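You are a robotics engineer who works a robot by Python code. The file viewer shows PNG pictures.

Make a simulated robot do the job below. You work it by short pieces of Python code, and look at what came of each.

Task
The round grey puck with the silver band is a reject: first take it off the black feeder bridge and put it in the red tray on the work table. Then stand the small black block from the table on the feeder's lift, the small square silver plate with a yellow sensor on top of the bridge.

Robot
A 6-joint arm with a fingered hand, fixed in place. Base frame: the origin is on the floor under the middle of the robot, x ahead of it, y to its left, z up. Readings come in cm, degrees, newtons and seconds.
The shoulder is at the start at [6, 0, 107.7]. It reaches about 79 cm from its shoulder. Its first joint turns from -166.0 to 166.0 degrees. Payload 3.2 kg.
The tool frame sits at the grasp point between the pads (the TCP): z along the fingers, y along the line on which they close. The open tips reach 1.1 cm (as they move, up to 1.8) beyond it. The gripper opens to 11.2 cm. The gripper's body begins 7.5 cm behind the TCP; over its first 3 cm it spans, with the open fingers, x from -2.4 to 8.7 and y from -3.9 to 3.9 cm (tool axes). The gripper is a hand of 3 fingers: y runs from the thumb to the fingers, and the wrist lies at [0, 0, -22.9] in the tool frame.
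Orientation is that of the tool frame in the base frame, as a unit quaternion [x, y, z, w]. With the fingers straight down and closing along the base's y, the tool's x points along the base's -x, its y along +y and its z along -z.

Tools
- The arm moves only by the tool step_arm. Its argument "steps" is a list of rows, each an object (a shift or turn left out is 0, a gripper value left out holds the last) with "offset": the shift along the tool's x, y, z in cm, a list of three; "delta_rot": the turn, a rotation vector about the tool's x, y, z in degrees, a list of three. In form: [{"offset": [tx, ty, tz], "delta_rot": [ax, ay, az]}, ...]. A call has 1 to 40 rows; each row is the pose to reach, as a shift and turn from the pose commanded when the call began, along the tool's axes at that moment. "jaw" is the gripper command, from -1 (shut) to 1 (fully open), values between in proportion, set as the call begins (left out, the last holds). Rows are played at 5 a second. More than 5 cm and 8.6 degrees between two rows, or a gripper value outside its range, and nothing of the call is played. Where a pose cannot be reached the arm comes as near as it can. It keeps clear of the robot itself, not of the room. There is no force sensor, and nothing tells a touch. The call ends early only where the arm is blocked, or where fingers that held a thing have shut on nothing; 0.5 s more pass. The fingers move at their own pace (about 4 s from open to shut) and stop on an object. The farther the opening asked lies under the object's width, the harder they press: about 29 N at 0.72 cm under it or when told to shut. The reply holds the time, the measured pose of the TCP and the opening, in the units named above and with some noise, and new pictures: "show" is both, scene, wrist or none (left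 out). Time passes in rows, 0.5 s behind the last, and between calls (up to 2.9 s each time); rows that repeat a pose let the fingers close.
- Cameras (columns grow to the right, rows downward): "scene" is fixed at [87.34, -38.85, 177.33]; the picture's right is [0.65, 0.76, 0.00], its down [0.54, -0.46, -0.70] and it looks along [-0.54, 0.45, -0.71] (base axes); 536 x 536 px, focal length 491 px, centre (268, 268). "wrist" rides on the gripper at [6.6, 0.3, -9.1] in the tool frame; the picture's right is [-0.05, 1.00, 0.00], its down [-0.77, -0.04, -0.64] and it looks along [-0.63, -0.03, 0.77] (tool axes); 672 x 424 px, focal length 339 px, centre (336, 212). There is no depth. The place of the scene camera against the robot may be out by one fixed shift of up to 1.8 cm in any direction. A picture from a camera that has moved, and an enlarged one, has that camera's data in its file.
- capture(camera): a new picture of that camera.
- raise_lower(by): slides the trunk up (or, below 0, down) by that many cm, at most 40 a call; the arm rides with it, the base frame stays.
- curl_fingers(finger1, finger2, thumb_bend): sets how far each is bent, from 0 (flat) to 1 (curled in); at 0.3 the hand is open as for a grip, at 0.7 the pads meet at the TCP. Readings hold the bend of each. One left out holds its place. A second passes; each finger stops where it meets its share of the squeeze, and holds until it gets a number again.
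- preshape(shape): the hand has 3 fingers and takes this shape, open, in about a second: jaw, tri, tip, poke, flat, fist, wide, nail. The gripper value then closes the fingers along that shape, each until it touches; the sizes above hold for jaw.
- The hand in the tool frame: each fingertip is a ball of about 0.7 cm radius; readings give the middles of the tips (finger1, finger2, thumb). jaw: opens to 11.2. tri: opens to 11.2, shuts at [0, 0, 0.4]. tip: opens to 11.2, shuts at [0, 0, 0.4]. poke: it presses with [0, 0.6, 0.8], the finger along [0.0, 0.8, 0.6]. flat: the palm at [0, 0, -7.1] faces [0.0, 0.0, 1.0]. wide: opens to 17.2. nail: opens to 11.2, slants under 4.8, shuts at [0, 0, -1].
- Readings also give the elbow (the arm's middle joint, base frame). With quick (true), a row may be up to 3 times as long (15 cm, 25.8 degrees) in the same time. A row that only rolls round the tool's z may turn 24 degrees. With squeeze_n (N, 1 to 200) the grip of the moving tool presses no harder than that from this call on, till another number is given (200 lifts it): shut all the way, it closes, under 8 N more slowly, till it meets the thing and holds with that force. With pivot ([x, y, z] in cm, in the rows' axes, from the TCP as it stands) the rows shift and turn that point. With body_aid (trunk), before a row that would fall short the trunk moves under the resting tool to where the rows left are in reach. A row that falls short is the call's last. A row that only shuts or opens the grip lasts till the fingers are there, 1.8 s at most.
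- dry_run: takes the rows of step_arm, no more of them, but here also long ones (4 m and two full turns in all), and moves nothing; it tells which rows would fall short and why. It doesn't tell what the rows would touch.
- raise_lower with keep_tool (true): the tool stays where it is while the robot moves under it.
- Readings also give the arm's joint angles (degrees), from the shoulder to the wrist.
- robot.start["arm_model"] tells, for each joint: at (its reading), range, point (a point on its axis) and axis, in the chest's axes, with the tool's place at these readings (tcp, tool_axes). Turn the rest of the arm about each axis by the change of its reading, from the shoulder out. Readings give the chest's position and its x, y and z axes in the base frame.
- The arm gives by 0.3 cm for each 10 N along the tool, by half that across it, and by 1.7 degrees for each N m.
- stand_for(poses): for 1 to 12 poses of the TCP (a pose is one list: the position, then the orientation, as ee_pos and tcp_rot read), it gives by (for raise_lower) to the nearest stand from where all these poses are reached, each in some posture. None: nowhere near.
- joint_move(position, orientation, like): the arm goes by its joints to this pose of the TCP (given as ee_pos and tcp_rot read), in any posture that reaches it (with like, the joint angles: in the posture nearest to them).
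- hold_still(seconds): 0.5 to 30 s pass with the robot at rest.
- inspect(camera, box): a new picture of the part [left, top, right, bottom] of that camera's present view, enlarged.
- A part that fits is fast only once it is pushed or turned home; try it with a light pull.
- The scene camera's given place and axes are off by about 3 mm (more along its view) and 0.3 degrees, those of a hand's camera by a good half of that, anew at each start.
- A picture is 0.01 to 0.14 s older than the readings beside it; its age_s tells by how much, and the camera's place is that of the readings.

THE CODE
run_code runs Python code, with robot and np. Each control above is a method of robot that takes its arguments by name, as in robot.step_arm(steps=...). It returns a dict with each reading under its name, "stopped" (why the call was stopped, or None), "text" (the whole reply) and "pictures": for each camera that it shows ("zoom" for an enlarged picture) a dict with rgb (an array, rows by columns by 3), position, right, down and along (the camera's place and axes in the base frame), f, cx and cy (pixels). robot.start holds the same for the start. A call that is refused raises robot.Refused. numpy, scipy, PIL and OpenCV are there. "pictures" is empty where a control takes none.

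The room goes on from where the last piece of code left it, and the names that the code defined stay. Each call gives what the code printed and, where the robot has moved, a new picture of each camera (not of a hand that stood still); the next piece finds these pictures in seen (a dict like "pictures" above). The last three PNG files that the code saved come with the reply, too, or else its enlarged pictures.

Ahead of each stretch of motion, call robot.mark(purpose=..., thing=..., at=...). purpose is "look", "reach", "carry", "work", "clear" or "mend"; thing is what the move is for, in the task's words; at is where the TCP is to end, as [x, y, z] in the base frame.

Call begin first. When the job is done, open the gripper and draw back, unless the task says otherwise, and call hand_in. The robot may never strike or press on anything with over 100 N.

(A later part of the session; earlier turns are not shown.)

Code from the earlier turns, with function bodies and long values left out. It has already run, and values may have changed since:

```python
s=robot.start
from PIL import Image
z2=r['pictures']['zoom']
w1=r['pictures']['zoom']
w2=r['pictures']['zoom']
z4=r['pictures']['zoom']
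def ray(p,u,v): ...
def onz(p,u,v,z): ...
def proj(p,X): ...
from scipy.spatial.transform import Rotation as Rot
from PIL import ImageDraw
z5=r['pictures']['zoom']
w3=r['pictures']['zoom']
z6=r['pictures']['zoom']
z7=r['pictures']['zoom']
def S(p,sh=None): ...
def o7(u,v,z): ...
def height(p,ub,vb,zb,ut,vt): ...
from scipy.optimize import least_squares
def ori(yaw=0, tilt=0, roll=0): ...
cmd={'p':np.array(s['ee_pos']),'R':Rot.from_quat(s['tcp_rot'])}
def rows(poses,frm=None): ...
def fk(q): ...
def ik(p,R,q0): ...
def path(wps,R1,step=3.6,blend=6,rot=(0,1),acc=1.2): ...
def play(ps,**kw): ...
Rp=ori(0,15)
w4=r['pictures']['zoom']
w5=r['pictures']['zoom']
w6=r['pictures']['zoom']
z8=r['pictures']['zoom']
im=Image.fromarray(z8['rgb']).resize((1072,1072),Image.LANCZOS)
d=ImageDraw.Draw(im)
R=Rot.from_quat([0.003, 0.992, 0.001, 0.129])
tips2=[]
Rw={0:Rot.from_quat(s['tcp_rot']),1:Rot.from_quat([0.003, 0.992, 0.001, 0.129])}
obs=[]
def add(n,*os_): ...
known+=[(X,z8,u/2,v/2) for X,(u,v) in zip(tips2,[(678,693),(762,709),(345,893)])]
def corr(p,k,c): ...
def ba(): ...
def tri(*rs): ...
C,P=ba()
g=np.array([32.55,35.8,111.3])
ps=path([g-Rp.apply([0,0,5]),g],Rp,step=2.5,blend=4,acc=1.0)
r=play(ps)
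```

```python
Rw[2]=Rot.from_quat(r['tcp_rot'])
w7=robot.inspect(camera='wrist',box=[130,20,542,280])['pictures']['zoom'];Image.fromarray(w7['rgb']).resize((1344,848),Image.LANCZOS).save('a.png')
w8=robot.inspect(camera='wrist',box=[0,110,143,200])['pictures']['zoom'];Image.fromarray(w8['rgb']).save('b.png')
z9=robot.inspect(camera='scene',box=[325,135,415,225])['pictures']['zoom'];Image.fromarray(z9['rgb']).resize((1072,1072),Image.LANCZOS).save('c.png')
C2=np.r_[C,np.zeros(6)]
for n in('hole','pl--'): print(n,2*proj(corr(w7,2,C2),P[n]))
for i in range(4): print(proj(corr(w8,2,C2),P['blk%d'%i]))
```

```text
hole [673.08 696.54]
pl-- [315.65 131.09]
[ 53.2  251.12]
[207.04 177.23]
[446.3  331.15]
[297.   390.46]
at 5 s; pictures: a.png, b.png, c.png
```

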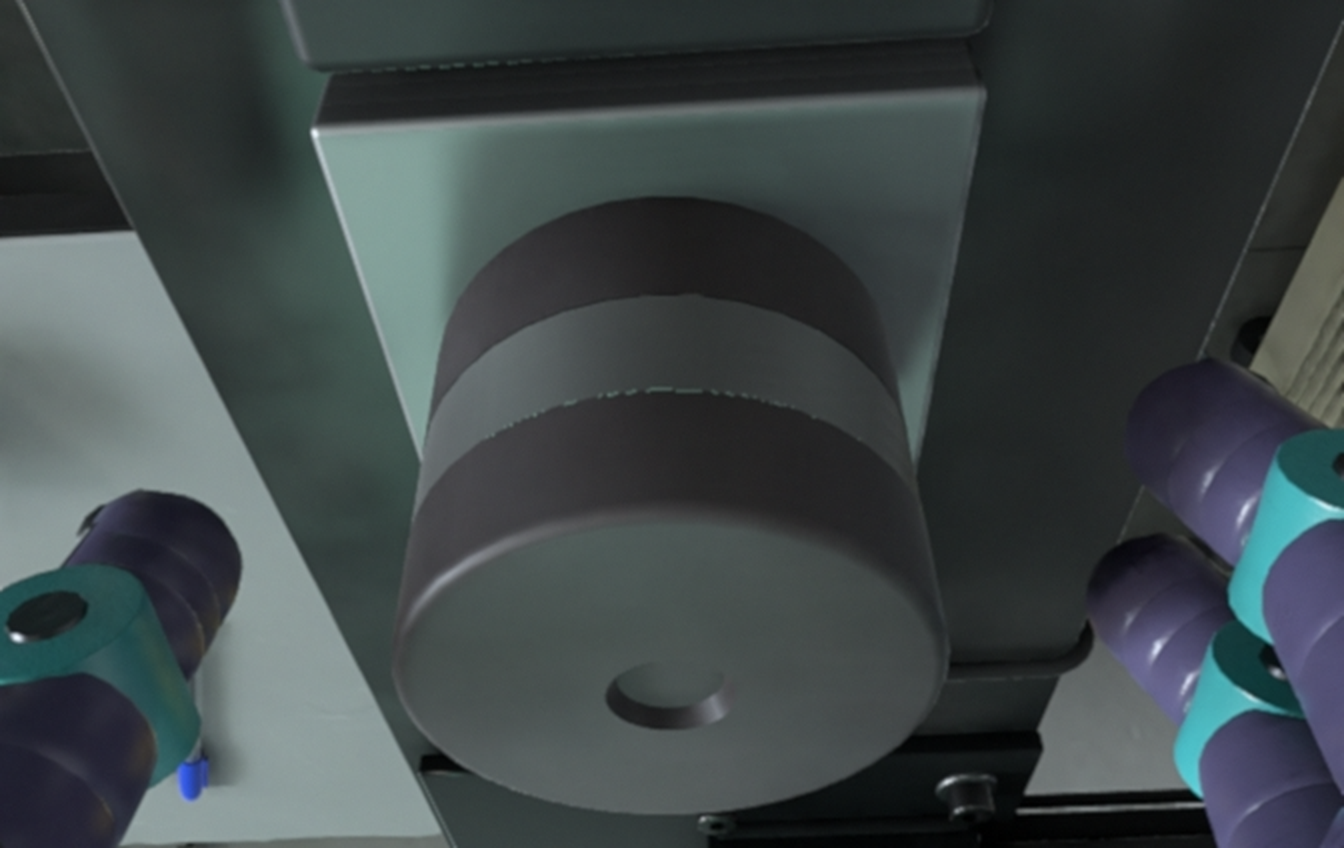

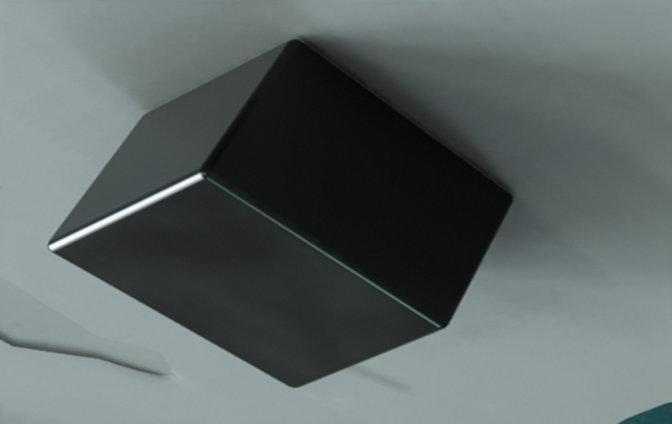

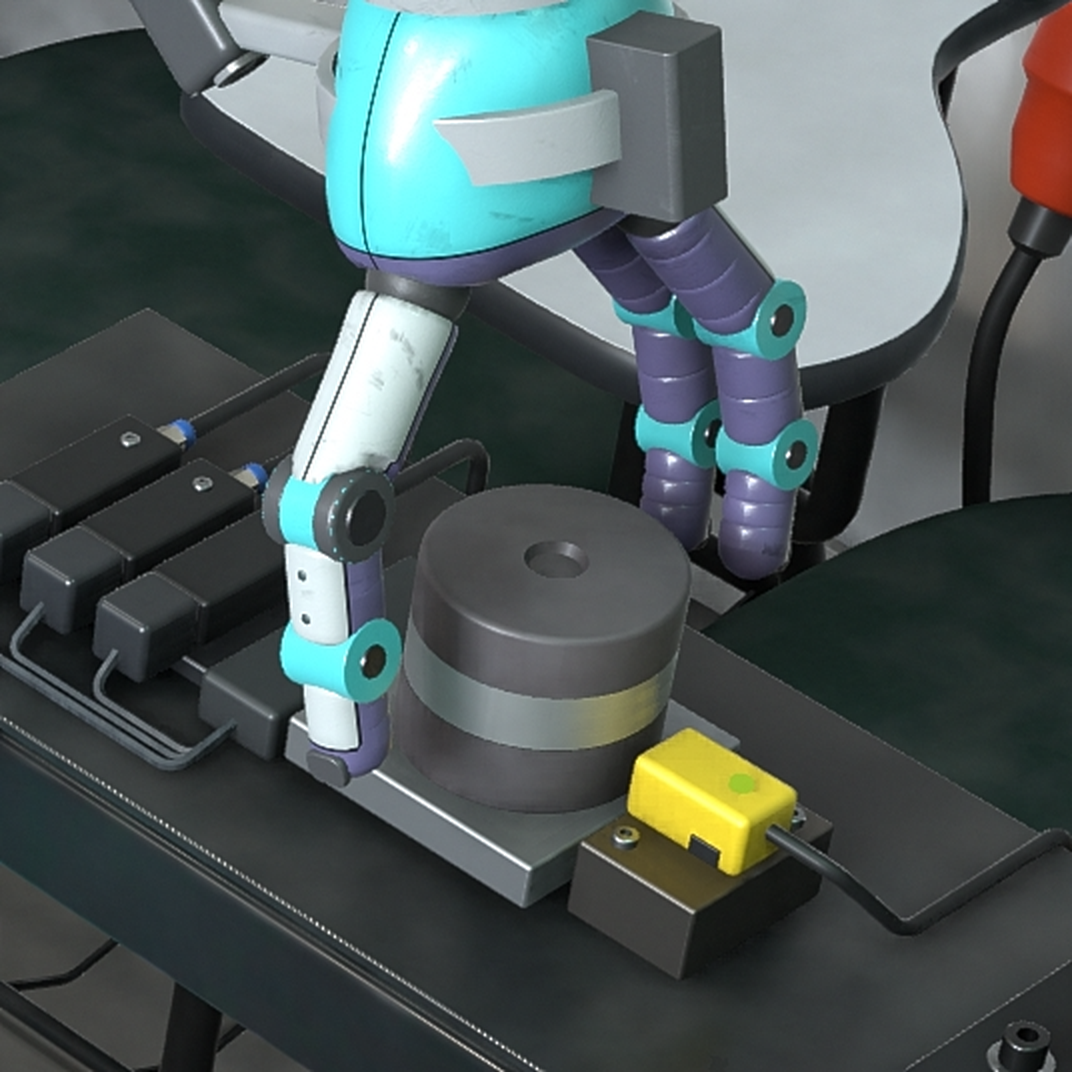

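```python
robot.mark(purpose='reach',thing='round grey puck with the silver band',at=g.tolist())
r=play([(cmd['p'],cmd['R'])],jaw=-1,squeeze_n=22)
print(r['text'])
```

```text
{'stopped': None, 'time_s': 7.9, 'ee_pos': [32.55, 35.88, 111.33], 'tcp_rot': [0.002, 0.992, 0.001, 0.129], 'grip_width': 4.3, 'bend': [0.57, 0.56, 0.53], 'fingertips': [[0.98, 2.51, 0.4], [-1.03, 2.63, 0.37], [-0.07, -3.13, 0.27]], 'joint angles': [-59.9, 23.7, 0.0, 73.5, -39.8, 90.0, -53.9]}
cmd [ 32.55  35.8  111.3 ] rot err [-0.08  0.18  0.24]
time_s: 7.9
ee_pos: [32.55, 35.88, 111.33]
tcp_rot: [0.002, 0.992, 0.001, 0.129]
grip_width: 4.3
shape: jaw
bend: [0.57, 0.56, 0.53]
fingertips: [[0.98, 2.51, 0.4], [-1.03, 2.63, 0.37], [-0.07, -3.13, 0.27]]
joint angles: [-59.9, 23.7, 0.0, 73.5, -39.8, 90.0, -53.9]
elbow: [13.63, 13.01, 133.3]
joints allow a turn about the tool's z of: [220.0, -110.0]
trunk travel left (down, up): [-56.0, 3.0]
chest position: [-0.02, -0.07, 107.77]
chest axes: [[1.0, 0.0, 0.0], [0.0, 1.0, -0.0002], [0.0, 0.0002, 1.0]]
at 8 s; pictures: scene, wrist
```

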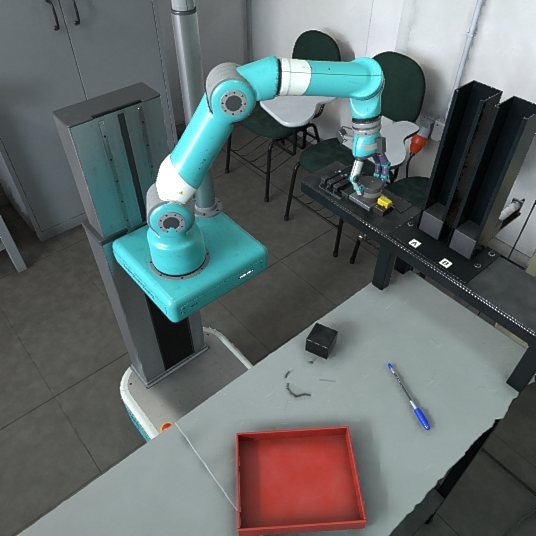

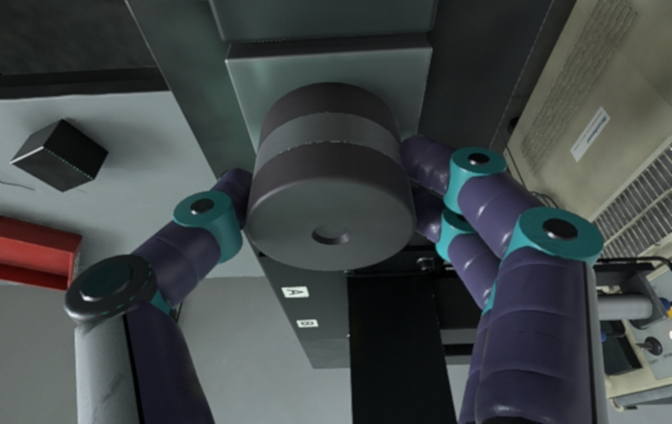

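```python
Rt=ori(-8,15)
t1=np.array([63.5,-14.2,98.0])
ps=path([[32.3,35.8,118],[62.5,-13.3,104],t1],Rt,step=3.4,blend=[3.8,5.5],rot=(.15,.9),acc=1.0)
q=r['joint angles']
for p,R in ps:
    q,c=ik(p,R,q);print(p,q,round(c,3))
dr=robot.dry_run(steps=rows(ps))['text'];print(dr)
if dr.startswith('every row'):
    robot.mark(purpose='carry',thing='round grey puck with the silver band',at=t1.tolist())
    r=play(ps)
```

```text
[ 32.52  35.8  111.98] [-60.11  23.88   0.    72.17 -40.53  91.54 -54.83] 0.0
[ 32.46  35.8  113.64] [-60.19  24.02   0.    68.33 -42.35  96.28 -57.6 ] 0.0
[ 32.58  35.44 116.22] [-59.8   24.29   0.    62.24 -45.49 103.79 -62.67] 0.0
[ 34.07  32.92 117.17] [-56.11  21.4    0.    64.65 -44.76 103.31 -66.14] 0.0
[ 35.76  30.17 116.39] [-51.74  18.21   0.    71.17 -41.65  97.69 -67.2 ] 0.0
[ 37.45  27.42 115.61] [-47.13  15.85   0.    76.32 -38.99  92.91 -69.04] 0.0
[ 39.15  24.67 114.83] [-42.32  14.22   0.    80.34 -36.61  88.78 -71.44] 0.0
[ 40.84  21.92 114.04] [-37.38  13.27   0.    83.37 -34.42  85.16 -74.24] 0.0
[ 42.53  19.17 113.26] [-32.37  12.97   0.    85.49 -32.38  81.99 -77.34] 0.0
[ 44.22  16.42 112.47] [-27.37  13.29   0.    86.75 -30.47  79.24 -80.66] 0.0
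[ 45.91  13.67 111.69] [-22.45  14.2    0.    87.19 -28.68  76.9  -84.11] 0.0
[ 47.6   10.92 110.91] [-17.68  15.68   0.    86.8  -27.03  75.   -87.63] 0.0
[ 49.3    8.17 110.12] [-13.11  17.7    0.    85.59 -25.55  73.56 -91.19] 0.0
[ 50.99   5.42 109.34] [ -8.78  20.23   0.    83.55 -24.25  72.63 -94.75] 0.0
[ 52.68   2.67 108.55] [ -4.71  23.24   0.    80.63 -23.17  72.26 -98.32] 0.0
[ 54.37  -0.08 107.77] [  -0.91   26.73    0.     76.77  -22.34   72.53 -101.91] 0.0
[ 56.06  -2.83 106.98] [   2.61   30.74    0.     71.86  -21.81   73.54 -105.55] 0.0
[ 57.75  -5.58 106.2 ] [   5.87   35.32    0.     65.68  -21.64   75.46 -109.33] 0.0
[ 59.45  -8.33 105.42] [   8.88   40.68    0.     57.78  -21.98   78.62 -113.38] 0.0
[ 61.09 -10.97 104.27] [  11.54   47.02    0.     48.4   -22.69   82.46 -117.44] 0.0
[ 62.47 -12.99 102.06] [  13.42   53.33    0.     40.94  -22.74   83.95 -119.96] 0.0
[ 63.14 -13.85  99.89] [  14.16   56.73    0.     38.91  -21.9    82.26 -120.15] 0.0
[ 63.42 -14.13  98.48] [  14.38   58.15    0.     39.11  -21.07   80.23 -119.69] 0.0
[ 63.5 -14.2  98. ] [  14.43   58.58    0.     39.27  -20.78   79.49 -119.5 ] 0.0
every row is in reach
fingertips at the last pose, as now bent (base frame): [[63.0, -11.6, 97.4], [64.9, -11.8, 97.9], [63.1, -17.3, 97.7]]
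{'stopped': None, 'time_s': 13.2, 'ee_pos': [63.53, -14.25, 98.11], 'tcp_rot': [0.068, 0.989, -0.009, 0.131], 'grip_width': 4.31, 'bend': [0.57, 0.56, 0.53], 'fingertips': [[0.98, 2.51, 0.4], [-1.03, 2.63, 0.37], [-0.07, -3.13, 0.27]], 'joint angles': [14.6, 58.2, 0.0, 39.7, -20.6, 79.3, -119.7]}
cmd [ 63.5 -14.2  98. ] rot err [-0.04 -0.09 -0.13]
at 13 s; pictures: scene, wrist
```

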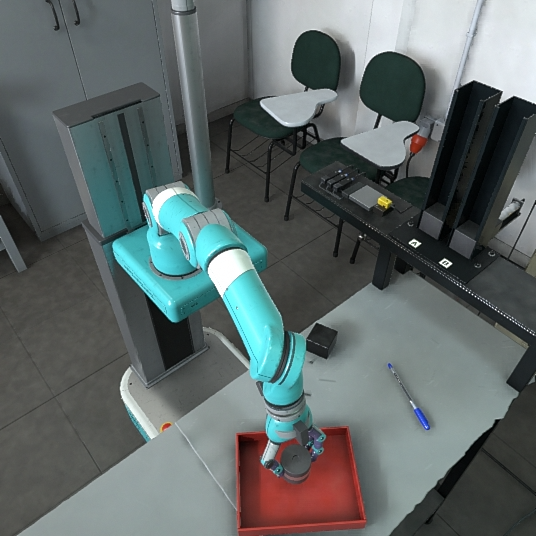

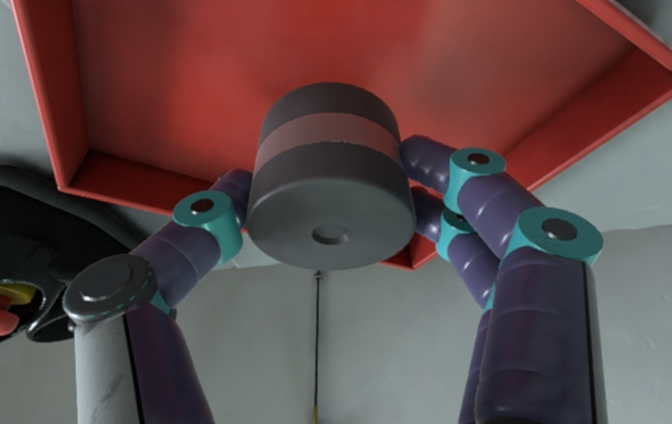

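```python
Rw[3]=Rot.from_quat(r['tcp_rot'])
w9=robot.inspect(camera='wrist',box=[10,120,153,210])['pictures']['zoom']
w10=robot.inspect(camera='wrist',box=[529,10,672,100])['pictures']['zoom']
w11=robot.inspect(camera='wrist',box=[350,210,493,300])['pictures']['zoom']
Image.fromarray(np.vstack([w9['rgb'],w10['rgb'],w11['rgb']])).save('a.png')
Image.fromarray(z4['rgb']).resize((1072,1072),Image.LANCZOS).save('b.png')
z10=robot.inspect(camera='scene',box=[335,155,425,245])['pictures']['zoom'];Image.fromarray(z10['rgb']).resize((1072,1072),Image.LANCZOS).save('c.png')
```

```text
at 13 s; pictures: a.png, b.png, c.png
```

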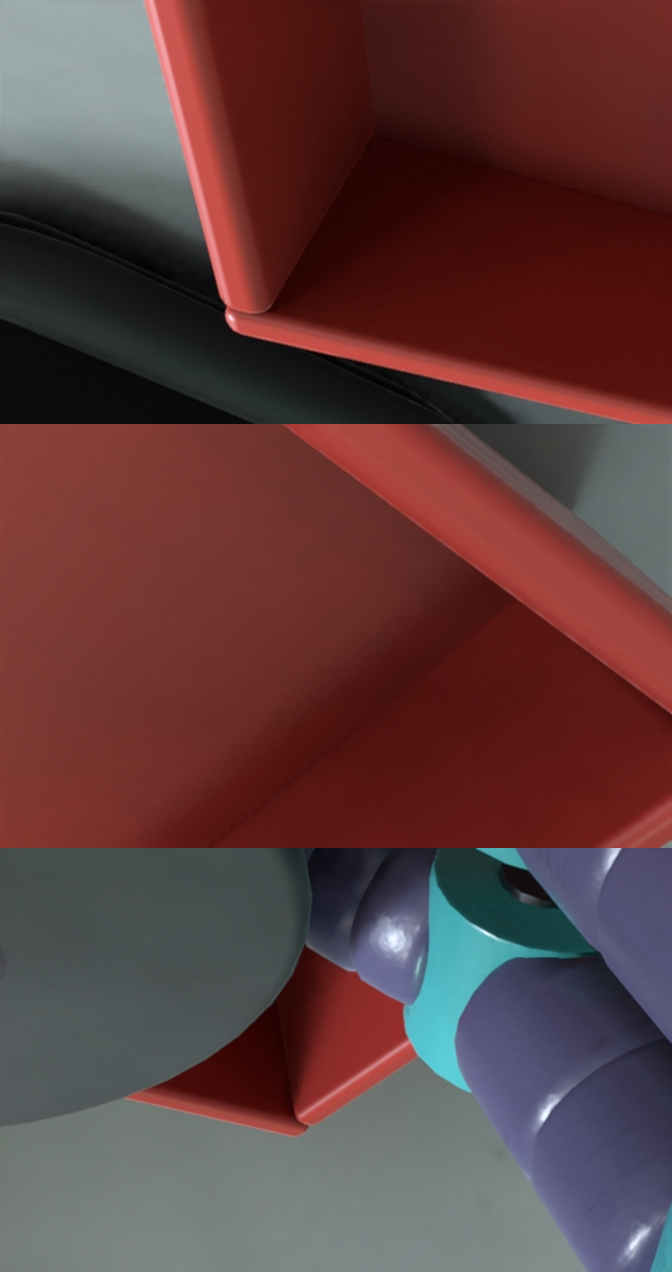

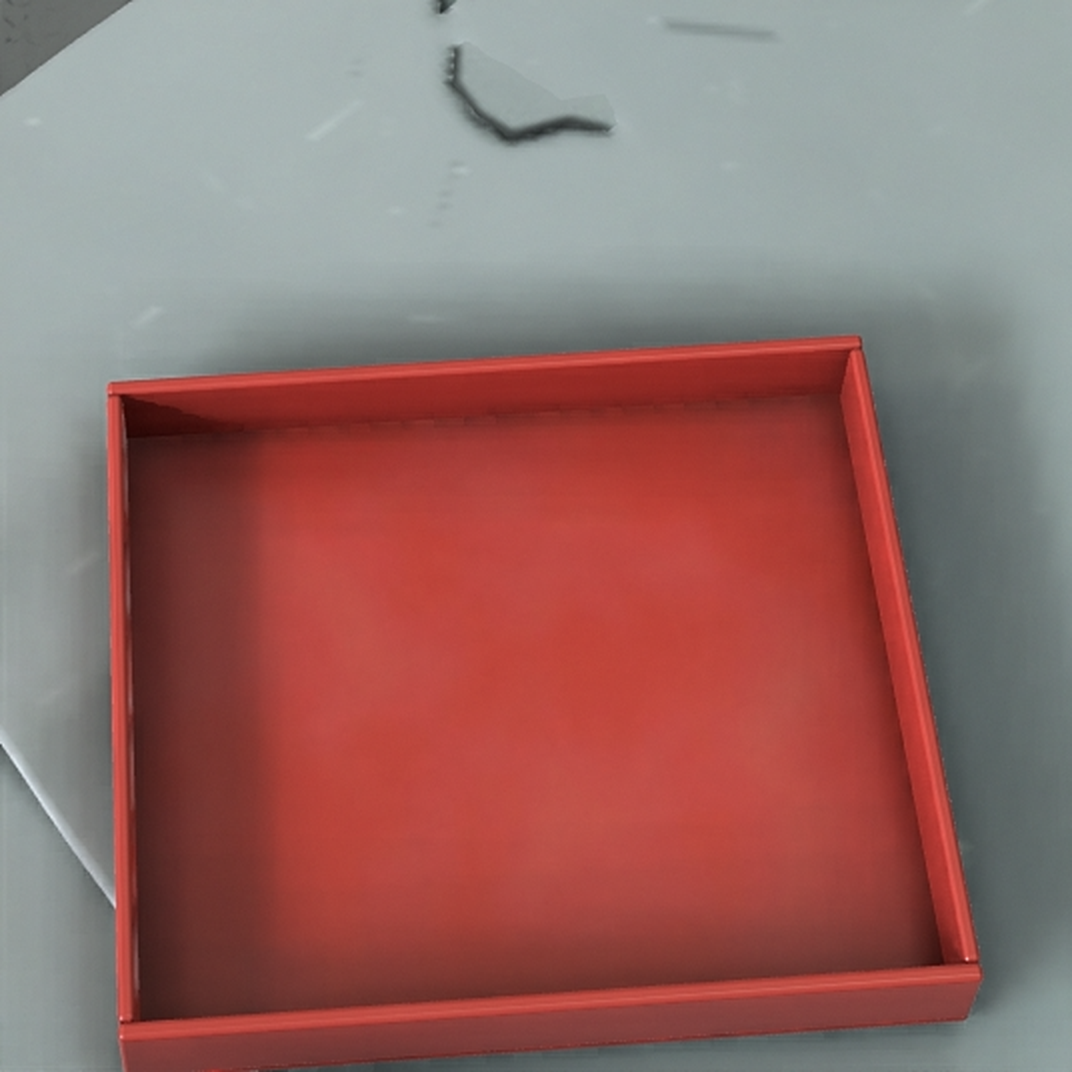

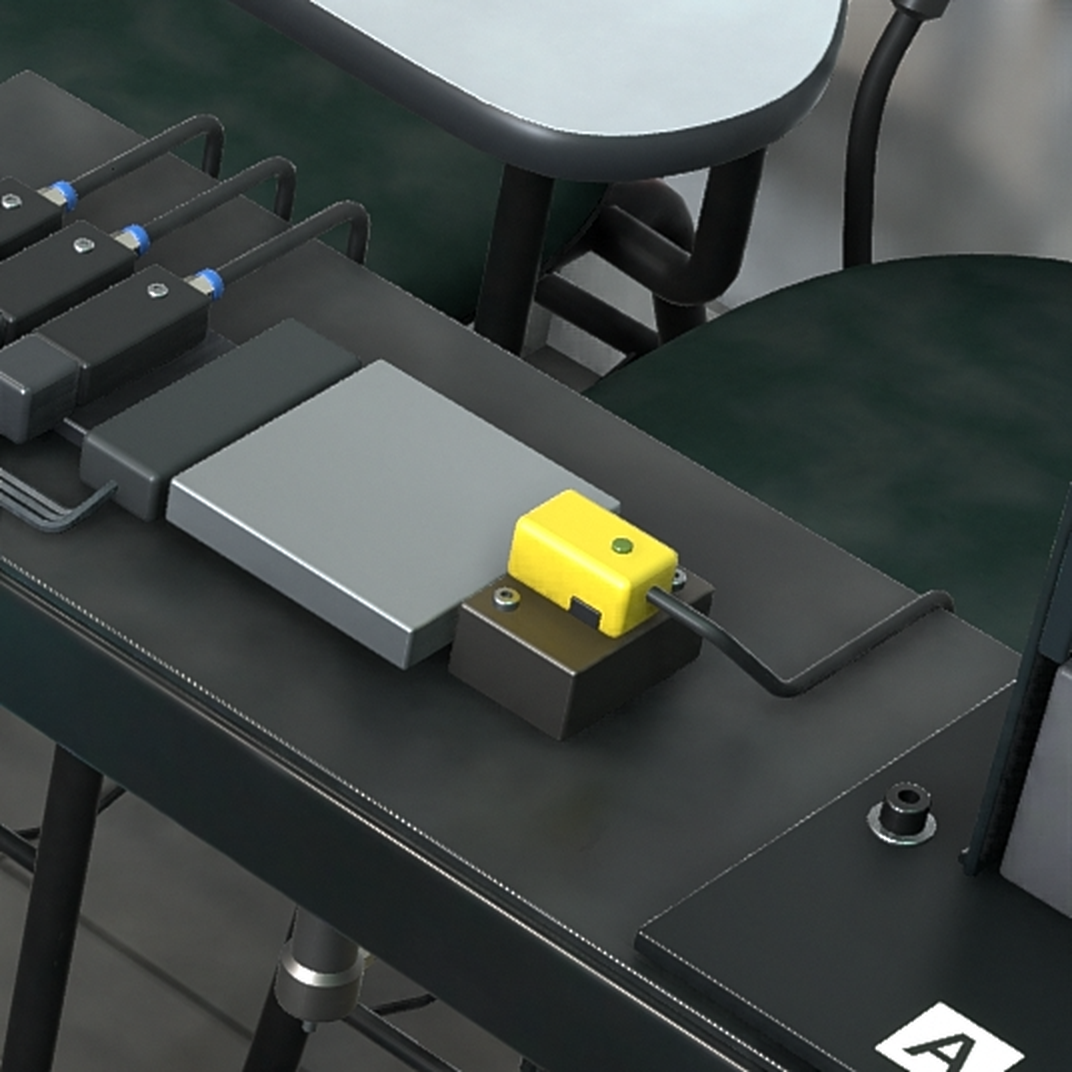

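```python
add('hole',(w7,2,671/2,696/2));add('pl--',(w7,2,313/2,131/2))
add('pl-+',(w7,2,985/2,90/2),(w4,1,948/2,1),(z10,'s',382/2,359/2))
for i,uv in enumerate([(49,247),(204,174),(444,328),(294,388)]): add('blk%d'%i,(w8,2,*uv))
add('blkb0',(w8,2,143,116));add('blkb1',(w8,2,294,38))
add('tray3',(w9,3,230,328));add('tray2',(w11,3,300,288))
add('floor3',(w9,3,374,134),(w2,0,139,235))
C,P=ba()
print(onz(corr(z10,'s',C),411/2,631/2,P['pl--'][2]))
print('floor from vertical',height(corr(w9,3,C),270,311,P['tray3'][2],374,134))
print('floor from vertical',height(corr(z4,'s',C),850/2,351/2,P['tray1'][2],839/2,392/2))
```

```text
23.129662647702787 [[-0.91 -0.48 -1.01 -0.01  0.06  0.07]
 [-0.29  0.09  0.24 -0.03  0.04 -0.13]
 [ 0.01 -0.01 -0.03  0.06 -0.01  0.04]
 [ 0.03  0.01 -0.01  0.08  0.05 -0.07]
 [-0.    0.02 -0.    0.04 -0.02  0.04]
 [-0.   -0.01  0.02 -0.17  0.05  0.1 ]]
blk0 [45.77  5.11 95.53] 0.03
blk1 [44.02  9.62 95.59] 0.02
blk2 [48.52 11.36 95.6 ] 0.02
blk3 [50.27  6.84 95.55] 0.01
blkb0 [45.72  5.09 91.75] 0.05
blkb1 [43.91  9.68 91.82] 0.01
tray0 [ 52.2  -17.82  94.71] 0.0
tray1 [64.02 -1.85 94.73] 0.01
tray2 [ 76.51 -11.18  94.92] 0.03
tray3 [ 64.71 -27.09  94.95] 0.04
scr [54.06 -1.18 91.54] 0.05
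B0 [ 57.23  31.1  107.98] 0.01
B1 [ 55.42  31.1  107.95] 0.01
B2 [ 57.22  32.91 108.  ] 0.02
A0 [ 49.63  31.07 107.98] 0.0
A1 [ 47.85  31.09 107.97] 0.01
A2 [ 49.62  32.92 108.  ] 0.01
hole [ 32.76  35.77 112.88] 0.0
pl-- [ 29.53  32.81 108.84] 0.01
pl++ [ 35.52  38.77 108.86] 0.01
led [ 37.67  35.8  110.59] 0.01
pl-+ [ 29.5   38.75 108.85] 0.01
floor3 [ 63.97 -25.51  93.52] 0.06
[ 35.55  32.79 108.84]
floor from vertical (array([ 64.61, -26.52,  94.95]), array([ 64.61, -26.52,  92.56]))
floor from vertical (array([64.1 , -2.33, 94.73]), array([64.09, -2.33, 92.37]))
at 13 s; pictures: none, as the robot has not moved
```

```python
obs[:]=[o for o in obs if o[0]!='floor3']
t2=np.array([63.6,-14.25,94.6])
robot.mark(purpose='carry',thing='round grey puck with the silver band',at=t2.tolist())
r=play(path([t2],Rt,step=1.3,acc=.6))
robot.mark(purpose='clear',thing='round grey puck with the silver band',at=t2.tolist())
r=play([(cmd['p'],cmd['R'])],jaw=0.45)
```

```text
{'stopped': None, 'time_s': 14.4, 'ee_pos': [63.52, -14.31, 94.63], 'tcp_rot': [0.068, 0.989, -0.009, 0.132], 'grip_width': 4.31, 'bend': [0.57, 0.56, 0.53], 'fingertips': [[0.98, 2.51, 0.4], [-1.03, 2.63, 0.37], [-0.07, -3.13, 0.27]], 'joint angles': [14.7, 59.3, 0.0, 44.8, -17.8, 71.6, -117.3]}
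cmd [ 63.6  -14.25  94.6 ] rot err [-0.04 -0.2  -0.13]
{'stopped': None, 'time_s': 15.9, 'ee_pos': [63.41, -14.29, 94.44], 'tcp_rot': [0.068, 0.989, -0.009, 0.131], 'grip_width': 7.78, 'bend': [0.41, 0.41, 0.43], 'fingertips': [[0.97, 4.67, 0.41], [-1.0, 4.65, 0.4], [-0.05, -4.77, 0.32]], 'joint angles': [14.7, 59.4, 0.0, 45.0, -17.8, 71.3, -117.2]}
cmd [ 63.6  -14.25  94.6 ] rot err [-0.04 -0.09 -0.13]
at 16 s; pictures: scene, wrist
```

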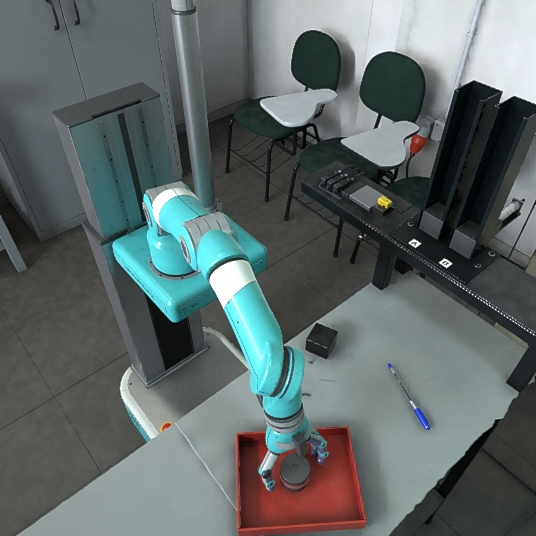

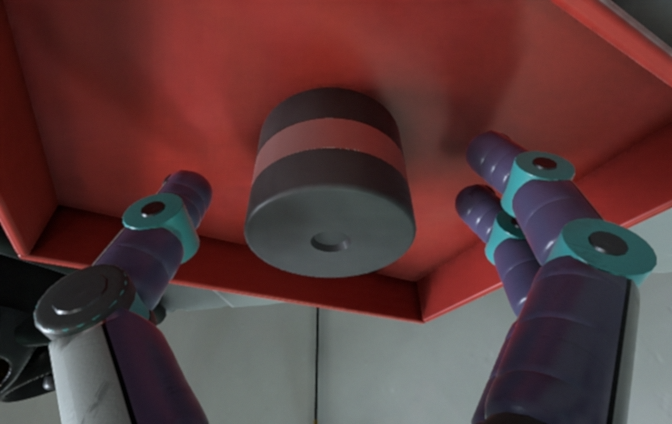

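```python
B=np.mean([P['blk%d'%i] for i in range(4)],axis=0)
e=(P['blk3']-P['blk0'])+(P['blk2']-P['blk1']);e2=(P['blk1']-P['blk0'])+(P['blk2']-P['blk3'])
yaw=(np.degrees(np.arctan2(e[1],e[0]))+np.degrees(np.arctan2(e2[1],e2[0]))-90)/2;print(B,yaw)
Rb=ori(yaw,0);gb=np.array([B[0],B[1],94.1])+Rb.apply([0,.08,0])
ps=path([[61.8,-14,103],gb+[0,0,9],gb],Rb,step=3.0,blend=[4.5,4.5],rot=(.12,.8),acc=.9)
q=r['joint angles']
for p,R in ps:
    q,c=ik(p,R,q);print(p,q,round(c,3))
dr=robot.dry_run(steps=rows(ps))['text'];print(dr)
if dr.startswith('every row'):
    robot.mark(purpose='reach',thing='small black block',at=gb.tolist())
    r=play(ps)
    Rw[4]=Rot.from_quat(r['tcp_rot'])
    w12=robot.inspect(camera='wrist',box=[130,40,542,300])['pictures']['zoom'];Image.fromarray(w12['rgb']).resize((1344,848),Image.LANCZOS).save('a.png')
    for i in range(4): print(2*proj(corr(w12,4,np.r_[C,np.zeros(6)]),P['blk%d'%i]))
```

```text
[47.14  8.23 95.57] 21.12391273909654
[ 63.47 -14.23  95.21] [  14.47   59.14    0.     44.22  -18.3    72.67 -117.36] 0.0
[ 63.15 -14.19  96.69] [  14.51   57.43    0.     44.47  -18.93   74.48 -117.96] 0.0
[ 62.64 -14.11  99.03] [  14.57   54.98    0.     44.26  -20.11   77.77 -119.08] 0.0
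[ 61.6  -13.29 101.64] [  14.     50.86    0.     46.64  -21.17   80.37 -120.05] 0.0
[ 59.99 -11.23 102.92] [  12.21   45.64    0.     53.65  -21.15   79.53 -120.21] 0.0
[ 58.35  -8.77 103.02] [   9.86   41.7     0.     60.45  -20.96   78.12 -120.78] 0.0
[ 56.72  -6.29 103.03] [   7.32   38.81    0.     65.37  -21.3    78.28 -122.46] 0.0
[ 55.09  -3.81 103.05] [   4.58   36.53    0.     69.13  -21.96   79.36 -124.61] 0.0
[ 53.46  -1.33 103.06] [   1.65   34.61    0.     72.29  -22.71   80.74 -126.61] 0.0
[ 51.83   1.15 103.07] [  -1.48   32.84    0.     75.22  -23.34   81.91 -127.87] 0.0
[ 50.2    3.62 103.08] [  -4.79   31.05    0.     78.23  -23.65   82.45 -127.87] 0.0
[ 48.58   6.08 102.85] [  -8.24   29.21    0.     81.84  -23.3    81.43 -125.87] 0.0
[ 47.37   7.93 101.01] [ -10.95   28.63    0.     86.98  -21.33   75.94 -121.5 ] 0.0
[47.11  8.31 98.1 ] [ -11.53   30.38    0.     90.75  -19.02   69.15 -118.62] 0.0
[47.11  8.31 95.88] [ -11.53   32.28    0.     92.76  -17.48   64.4  -117.08] 0.0
[47.11  8.31 94.54] [ -11.53   33.54    0.     93.78  -16.62   61.64 -116.22] 0.0
[47.11  8.31 94.1 ] [ -11.53   33.98    0.     94.09  -16.34   60.74 -115.94] 0.0
every row is in reach
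fingertips at the last pose, as now bent (base frame): [[44.5, 12.3, 93.8], [46.3, 13.0, 93.8], [48.8, 3.8, 93.8]]
{'stopped': None, 'time_s': 19.7, 'ee_pos': [46.95, 8.25, 94.2], 'tcp_rot': [-0.182, 0.983, -0.001, 0.001], 'grip_width': 7.78, 'bend': [0.41, 0.41, 0.43], 'fingertips': [[0.97, 4.67, 0.41], [-1.0, 4.65, 0.4], [-0.05, -4.77, 0.32]], 'joint angles': [-11.4, 33.4, 0.0, 94.6, -16.4, 60.6, -115.9]}
cmd [47.11  8.31 94.1 ] rot err [ 0.13 -0.09  0.15]
[331.01 368.93]
[986.92 347.58]
[921.81 777.51]
[444.07 786.12]
at 20 s; pictures: scene, wrist, a.png
```

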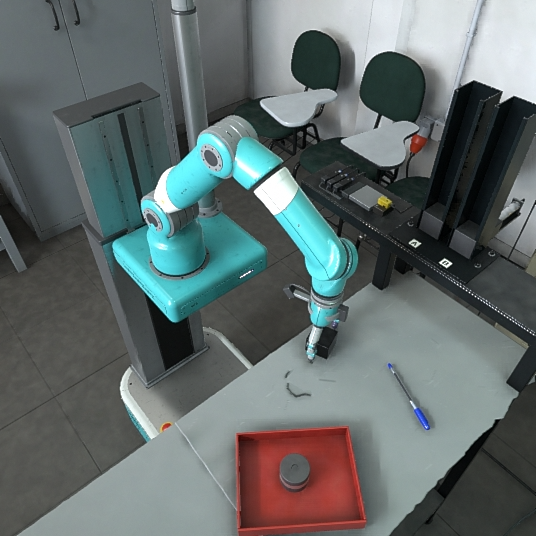

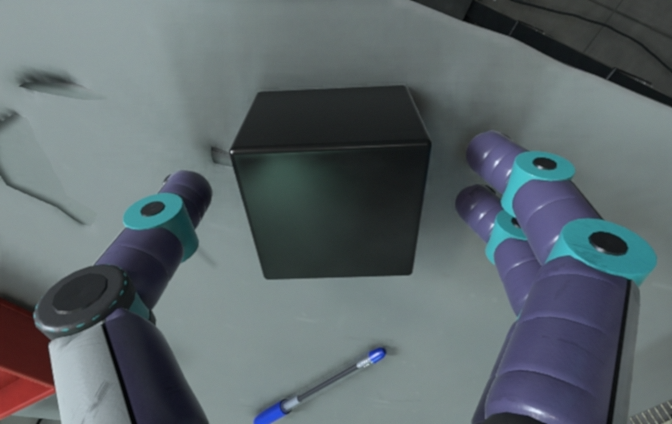

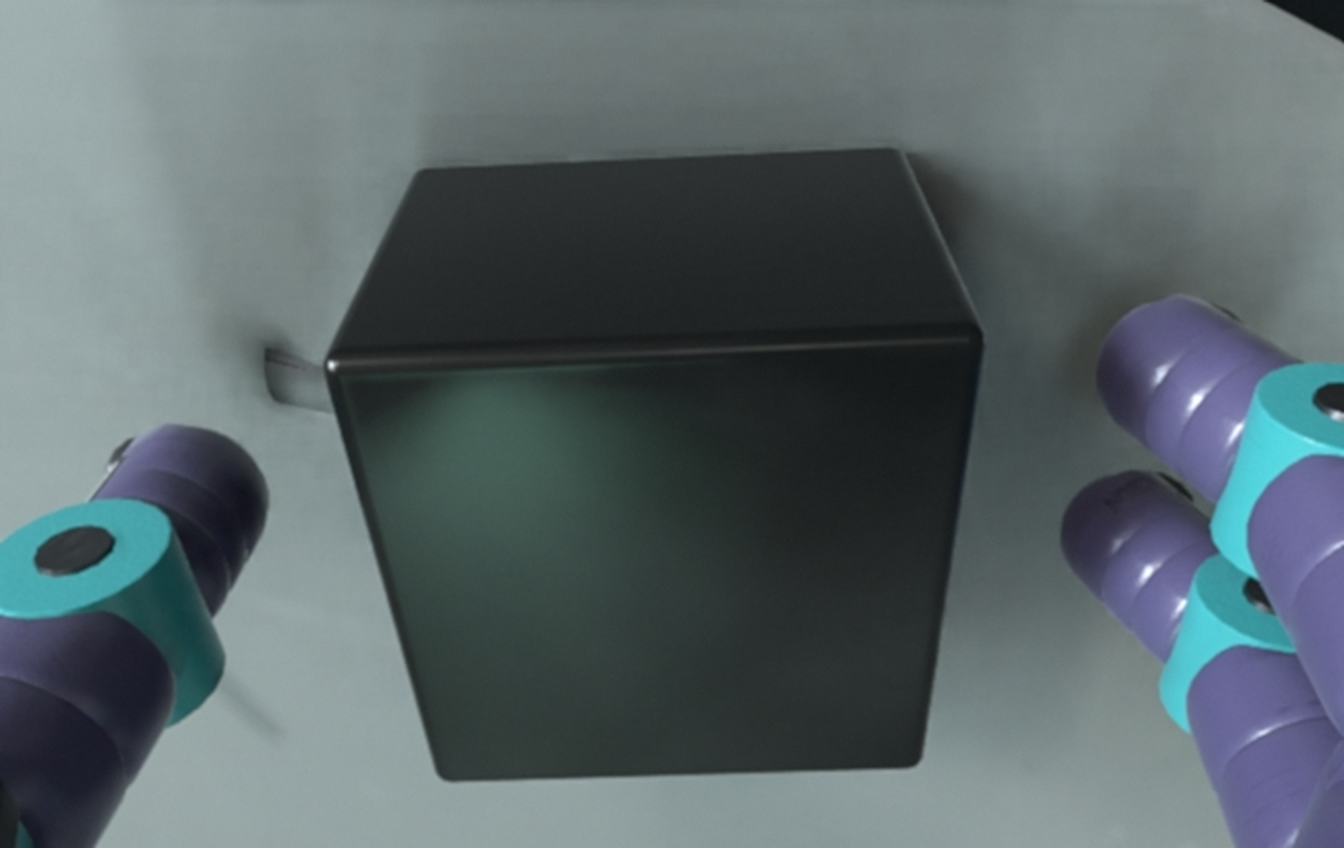

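```python
robot.mark(purpose='reach',thing='small black block',at=gb.tolist())
r=play([(cmd['p'],cmd['R'])],jaw=-1,squeeze_n=22);rg=r
w13=robot.inspect(camera='wrist',box=[130,40,542,300])['pictures']['zoom'];Image.fromarray(w13['rgb']).resize((1344,848),Image.LANCZOS).save('a.png')
for n,(u,v) in zip(['blk0','blk1','blk2','blk3','blkb0','blkb1'],[(328,364),(981,338),(918,765),(441,779),(419,170),(901,149)]): add(n,(w12,4,u/2,v/2))
C,P=ba()
```

```text
{'stopped': None, 'time_s': 22.0, 'ee_pos': [46.96, 8.26, 94.2], 'tcp_rot': [-0.182, 0.983, 0.0, 0.002], 'grip_width': 4.46, 'bend': [0.55, 0.55, 0.52], 'fingertips': [[1.03, 2.7, 0.34], [-0.98, 2.63, 0.39], [-0.04, -3.12, 0.27]], 'joint angles': [-11.3, 33.4, 0.0, 94.6, -16.3, 60.5, -116.0]}
cmd [47.11  8.31 94.1 ] rot err [ 0.04 -0.23  0.15]
19.432447262732293 [[-0.84 -0.5  -0.94 -0.04  0.07  0.08]
 [-0.27  0.09  0.21 -0.04  0.05 -0.12]
 [ 0.   -0.02 -0.02 -0.01 -0.02  0.07]
 [ 0.04  0.02 -0.02  0.05  0.09 -0.03]
 [-0.01  0.02 -0.02  0.04 -0.01  0.07]
 [-0.01 -0.01  0.01 -0.09  0.06  0.01]
 [ 0.02  0.01  0.03  0.06 -0.04 -0.02]]
blk0 [45.78  5.08 95.5 ] 0.03
blk1 [44.02  9.6  95.57] 0.01
blk2 [48.53 11.34 95.56] 0.03
blk3 [50.28  6.82 95.52] 0.02
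blkb0 [45.73  5.07 91.71] 0.06
blkb1 [43.94  9.62 91.75] 0.03
tray0 [ 52.23 -17.87  94.72] 0.0
tray1 [64.05 -1.88 94.71] 0.01
tray2 [ 76.56 -11.21  94.9 ] 0.02
tray3 [ 64.73 -27.15  94.92] 0.03
scr [54.08 -1.22 91.51] 0.05
B0 [ 57.25  31.11 107.95] 0.01
B1 [ 55.43  31.11 107.91] 0.01
B2 [ 57.23  32.93 107.96] 0.01
A0 [ 49.64  31.08 107.95] 0.0
A1 [ 47.85  31.1  107.94] 0.01
A2 [ 49.63  32.93 107.98] 0.01
hole [ 32.76  35.77 112.86] 0.01
pl-- [ 29.52  32.8  108.82] 0.01
pl++ [ 35.51  38.78 108.84] 0.01
led [ 37.67  35.8  110.57] 0.01
pl-+ [ 29.49  38.75 108.82] 0.01
at 22 s; pictures: scene, wrist, a.png
```

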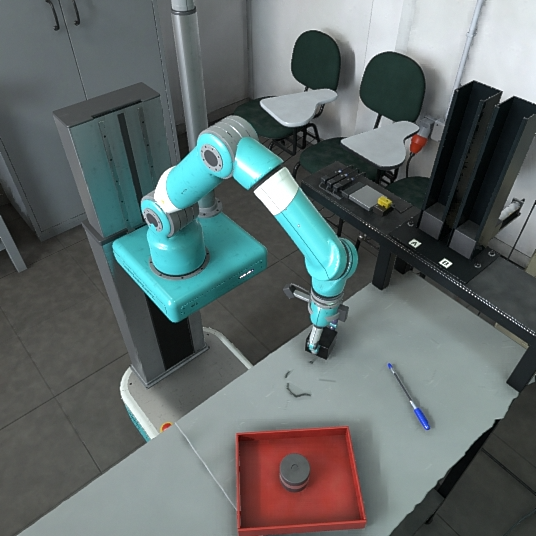

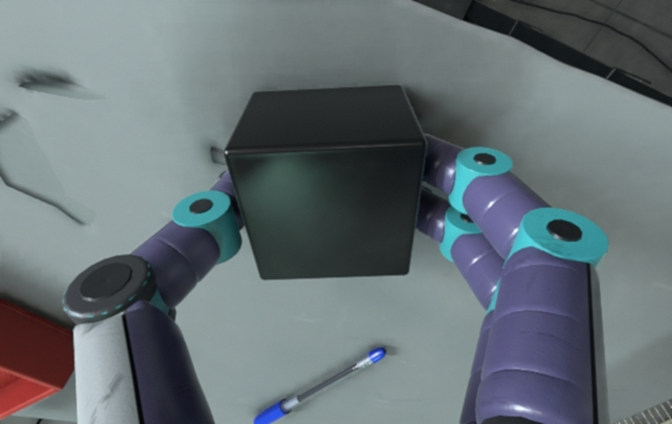

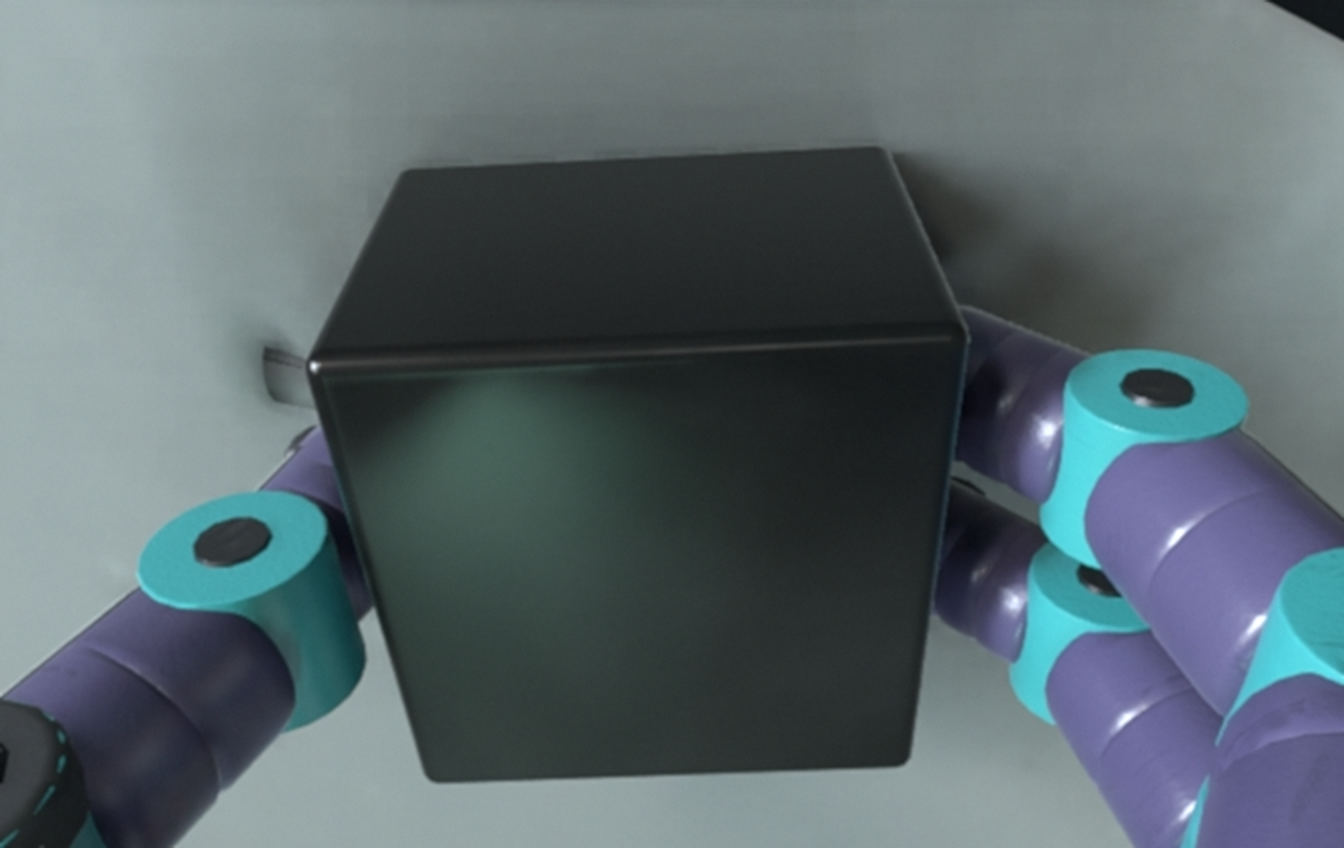

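```python
Rl=ori(0,0);l1=np.array([32.36,36.0,113.6])
ps=path([gb+[0,0,9],[38.5,20,116],[32.36,36.0,116.2],l1],Rl,step=3.0,blend=[6,8,3.5],rot=(.1,.85),acc=.8)
q=r['joint angles']
for p,R in ps:
    q,c=ik(p,R,q);print(p,q,round(c,3))
dr=robot.dry_run(steps=rows(ps))['text'];print(dr)
if dr.startswith('every row'):
    robot.mark(purpose='carry',thing='small black block',at=l1.tolist())
    r=play(ps)
    Rw[5]=Rot.from_quat(r['tcp_rot'])
    w14=robot.inspect(camera='wrist',box=[130,0,542,260])['pictures']['zoom'];Image.fromarray(w14['rgb']).resize((1344,848),Image.LANCZOS).save('a.png')
    for n in('pl--','pl-+'): print(2*proj(corr(w14,5,np.r_[C,np.zeros(6)]),P[n]))
    z11=robot.inspect(camera='scene',box=[325,135,415,225])['pictures']['zoom'];Image.fromarray(z11['rgb']).resize((1072,1072),Image.LANCZOS).save('b.png')
```

```text
[47.11  8.31 94.65] [ -11.53   33.44    0.     93.7   -16.68   61.86 -116.28] 0.0
[47.11  8.31 95.99] [ -11.53   32.18    0.     92.67  -17.55   64.62 -117.15] 0.0
[47.09  8.34 98.11] [ -11.58   30.35    0.     90.79  -19.02   69.13 -118.57] 0.0
[ 46.8    8.73 100.97] [ -12.19   27.91    0.     88.29  -21.07   75.21 -119.73] 0.0
[ 46.12   9.65 103.67] [ -13.64   25.48    0.     86.14  -23.1    80.91 -119.22] 0.0
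[ 45.09  11.06 106.04] [ -15.91   23.18    0.     84.54  -24.95   85.84 -117.07] 0.0
[ 43.81  12.79 108.05] [ -18.8    21.14    0.     83.28  -26.61   90.08 -113.63] 0.0
[ 42.5   14.57 110.  ] [ -21.86   19.51    0.     81.47  -28.45   94.56 -109.87] 0.0
[ 41.19  16.4  111.9 ] [ -25.09   18.39    0.     79.    -30.5    99.31 -105.99] 0.0
[ 39.88  18.48 113.52] [ -28.71   18.      0.     76.07  -32.55  103.82 -101.71] 0.0
[ 38.59  20.82 114.76] [-32.66  18.42   0.    72.75 -34.47 107.84 -97.15] 0.0
[ 37.36  23.35 115.59] [-36.76  19.64   0.    69.08 -36.2  111.29 -92.55] 0.0
[ 36.2   26.03 116.02] [-40.83  21.66   0.    65.07 -37.71 114.18 -88.26] 0.0
[ 35.13  28.77 116.11] [-44.71  24.4    0.    60.58 -39.1  116.76 -84.68] 0.0
[ 34.08  31.52 116.14] [-48.36  27.86   0.    54.87 -41.   120.15 -82.63] 0.0
[ 33.1   34.08 116.04] [-51.56  31.79   0.    48.45 -43.28 124.04 -81.71] 0.0
[ 32.5   35.64 115.09] [-53.41  33.72   0.    47.22 -42.61 122.93 -79.2 ] 0.0
[ 32.36  35.99 113.99] [-53.82  33.42   0.    50.23 -40.21 118.76 -76.38] 0.0
[ 32.36  36.   113.6 ] [-53.83  33.15   0.    51.57 -39.31 117.14 -75.47] 0.0
every row is in reach
fingertips at the last pose, as now bent (base frame): [[31.4, 38.7, 113.3], [33.4, 38.7, 113.3], [32.4, 32.9, 113.4]]
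{'stopped': None, 'time_s': 26.1, 'ee_pos': [32.43, 35.79, 113.77], 'tcp_rot': [0.001, 1.0, -0.001, 0.0], 'grip_width': 4.46, 'bend': [0.55, 0.55, 0.52], 'fingertips': [[1.03, 2.7, 0.34], [-0.98, 2.63, 0.39], [-0.04, -3.12, 0.27]], 'joint angles': [-53.6, 32.7, 0.0, 51.8, -39.5, 117.3, -75.8]}
cmd [ 32.36  36.   113.6 ] rot err [0.11 0.   0.11]
[388.86 175.47]
[908.08 146.5 ]
at 26 s; pictures: scene, wrist, a.png, b.png
```

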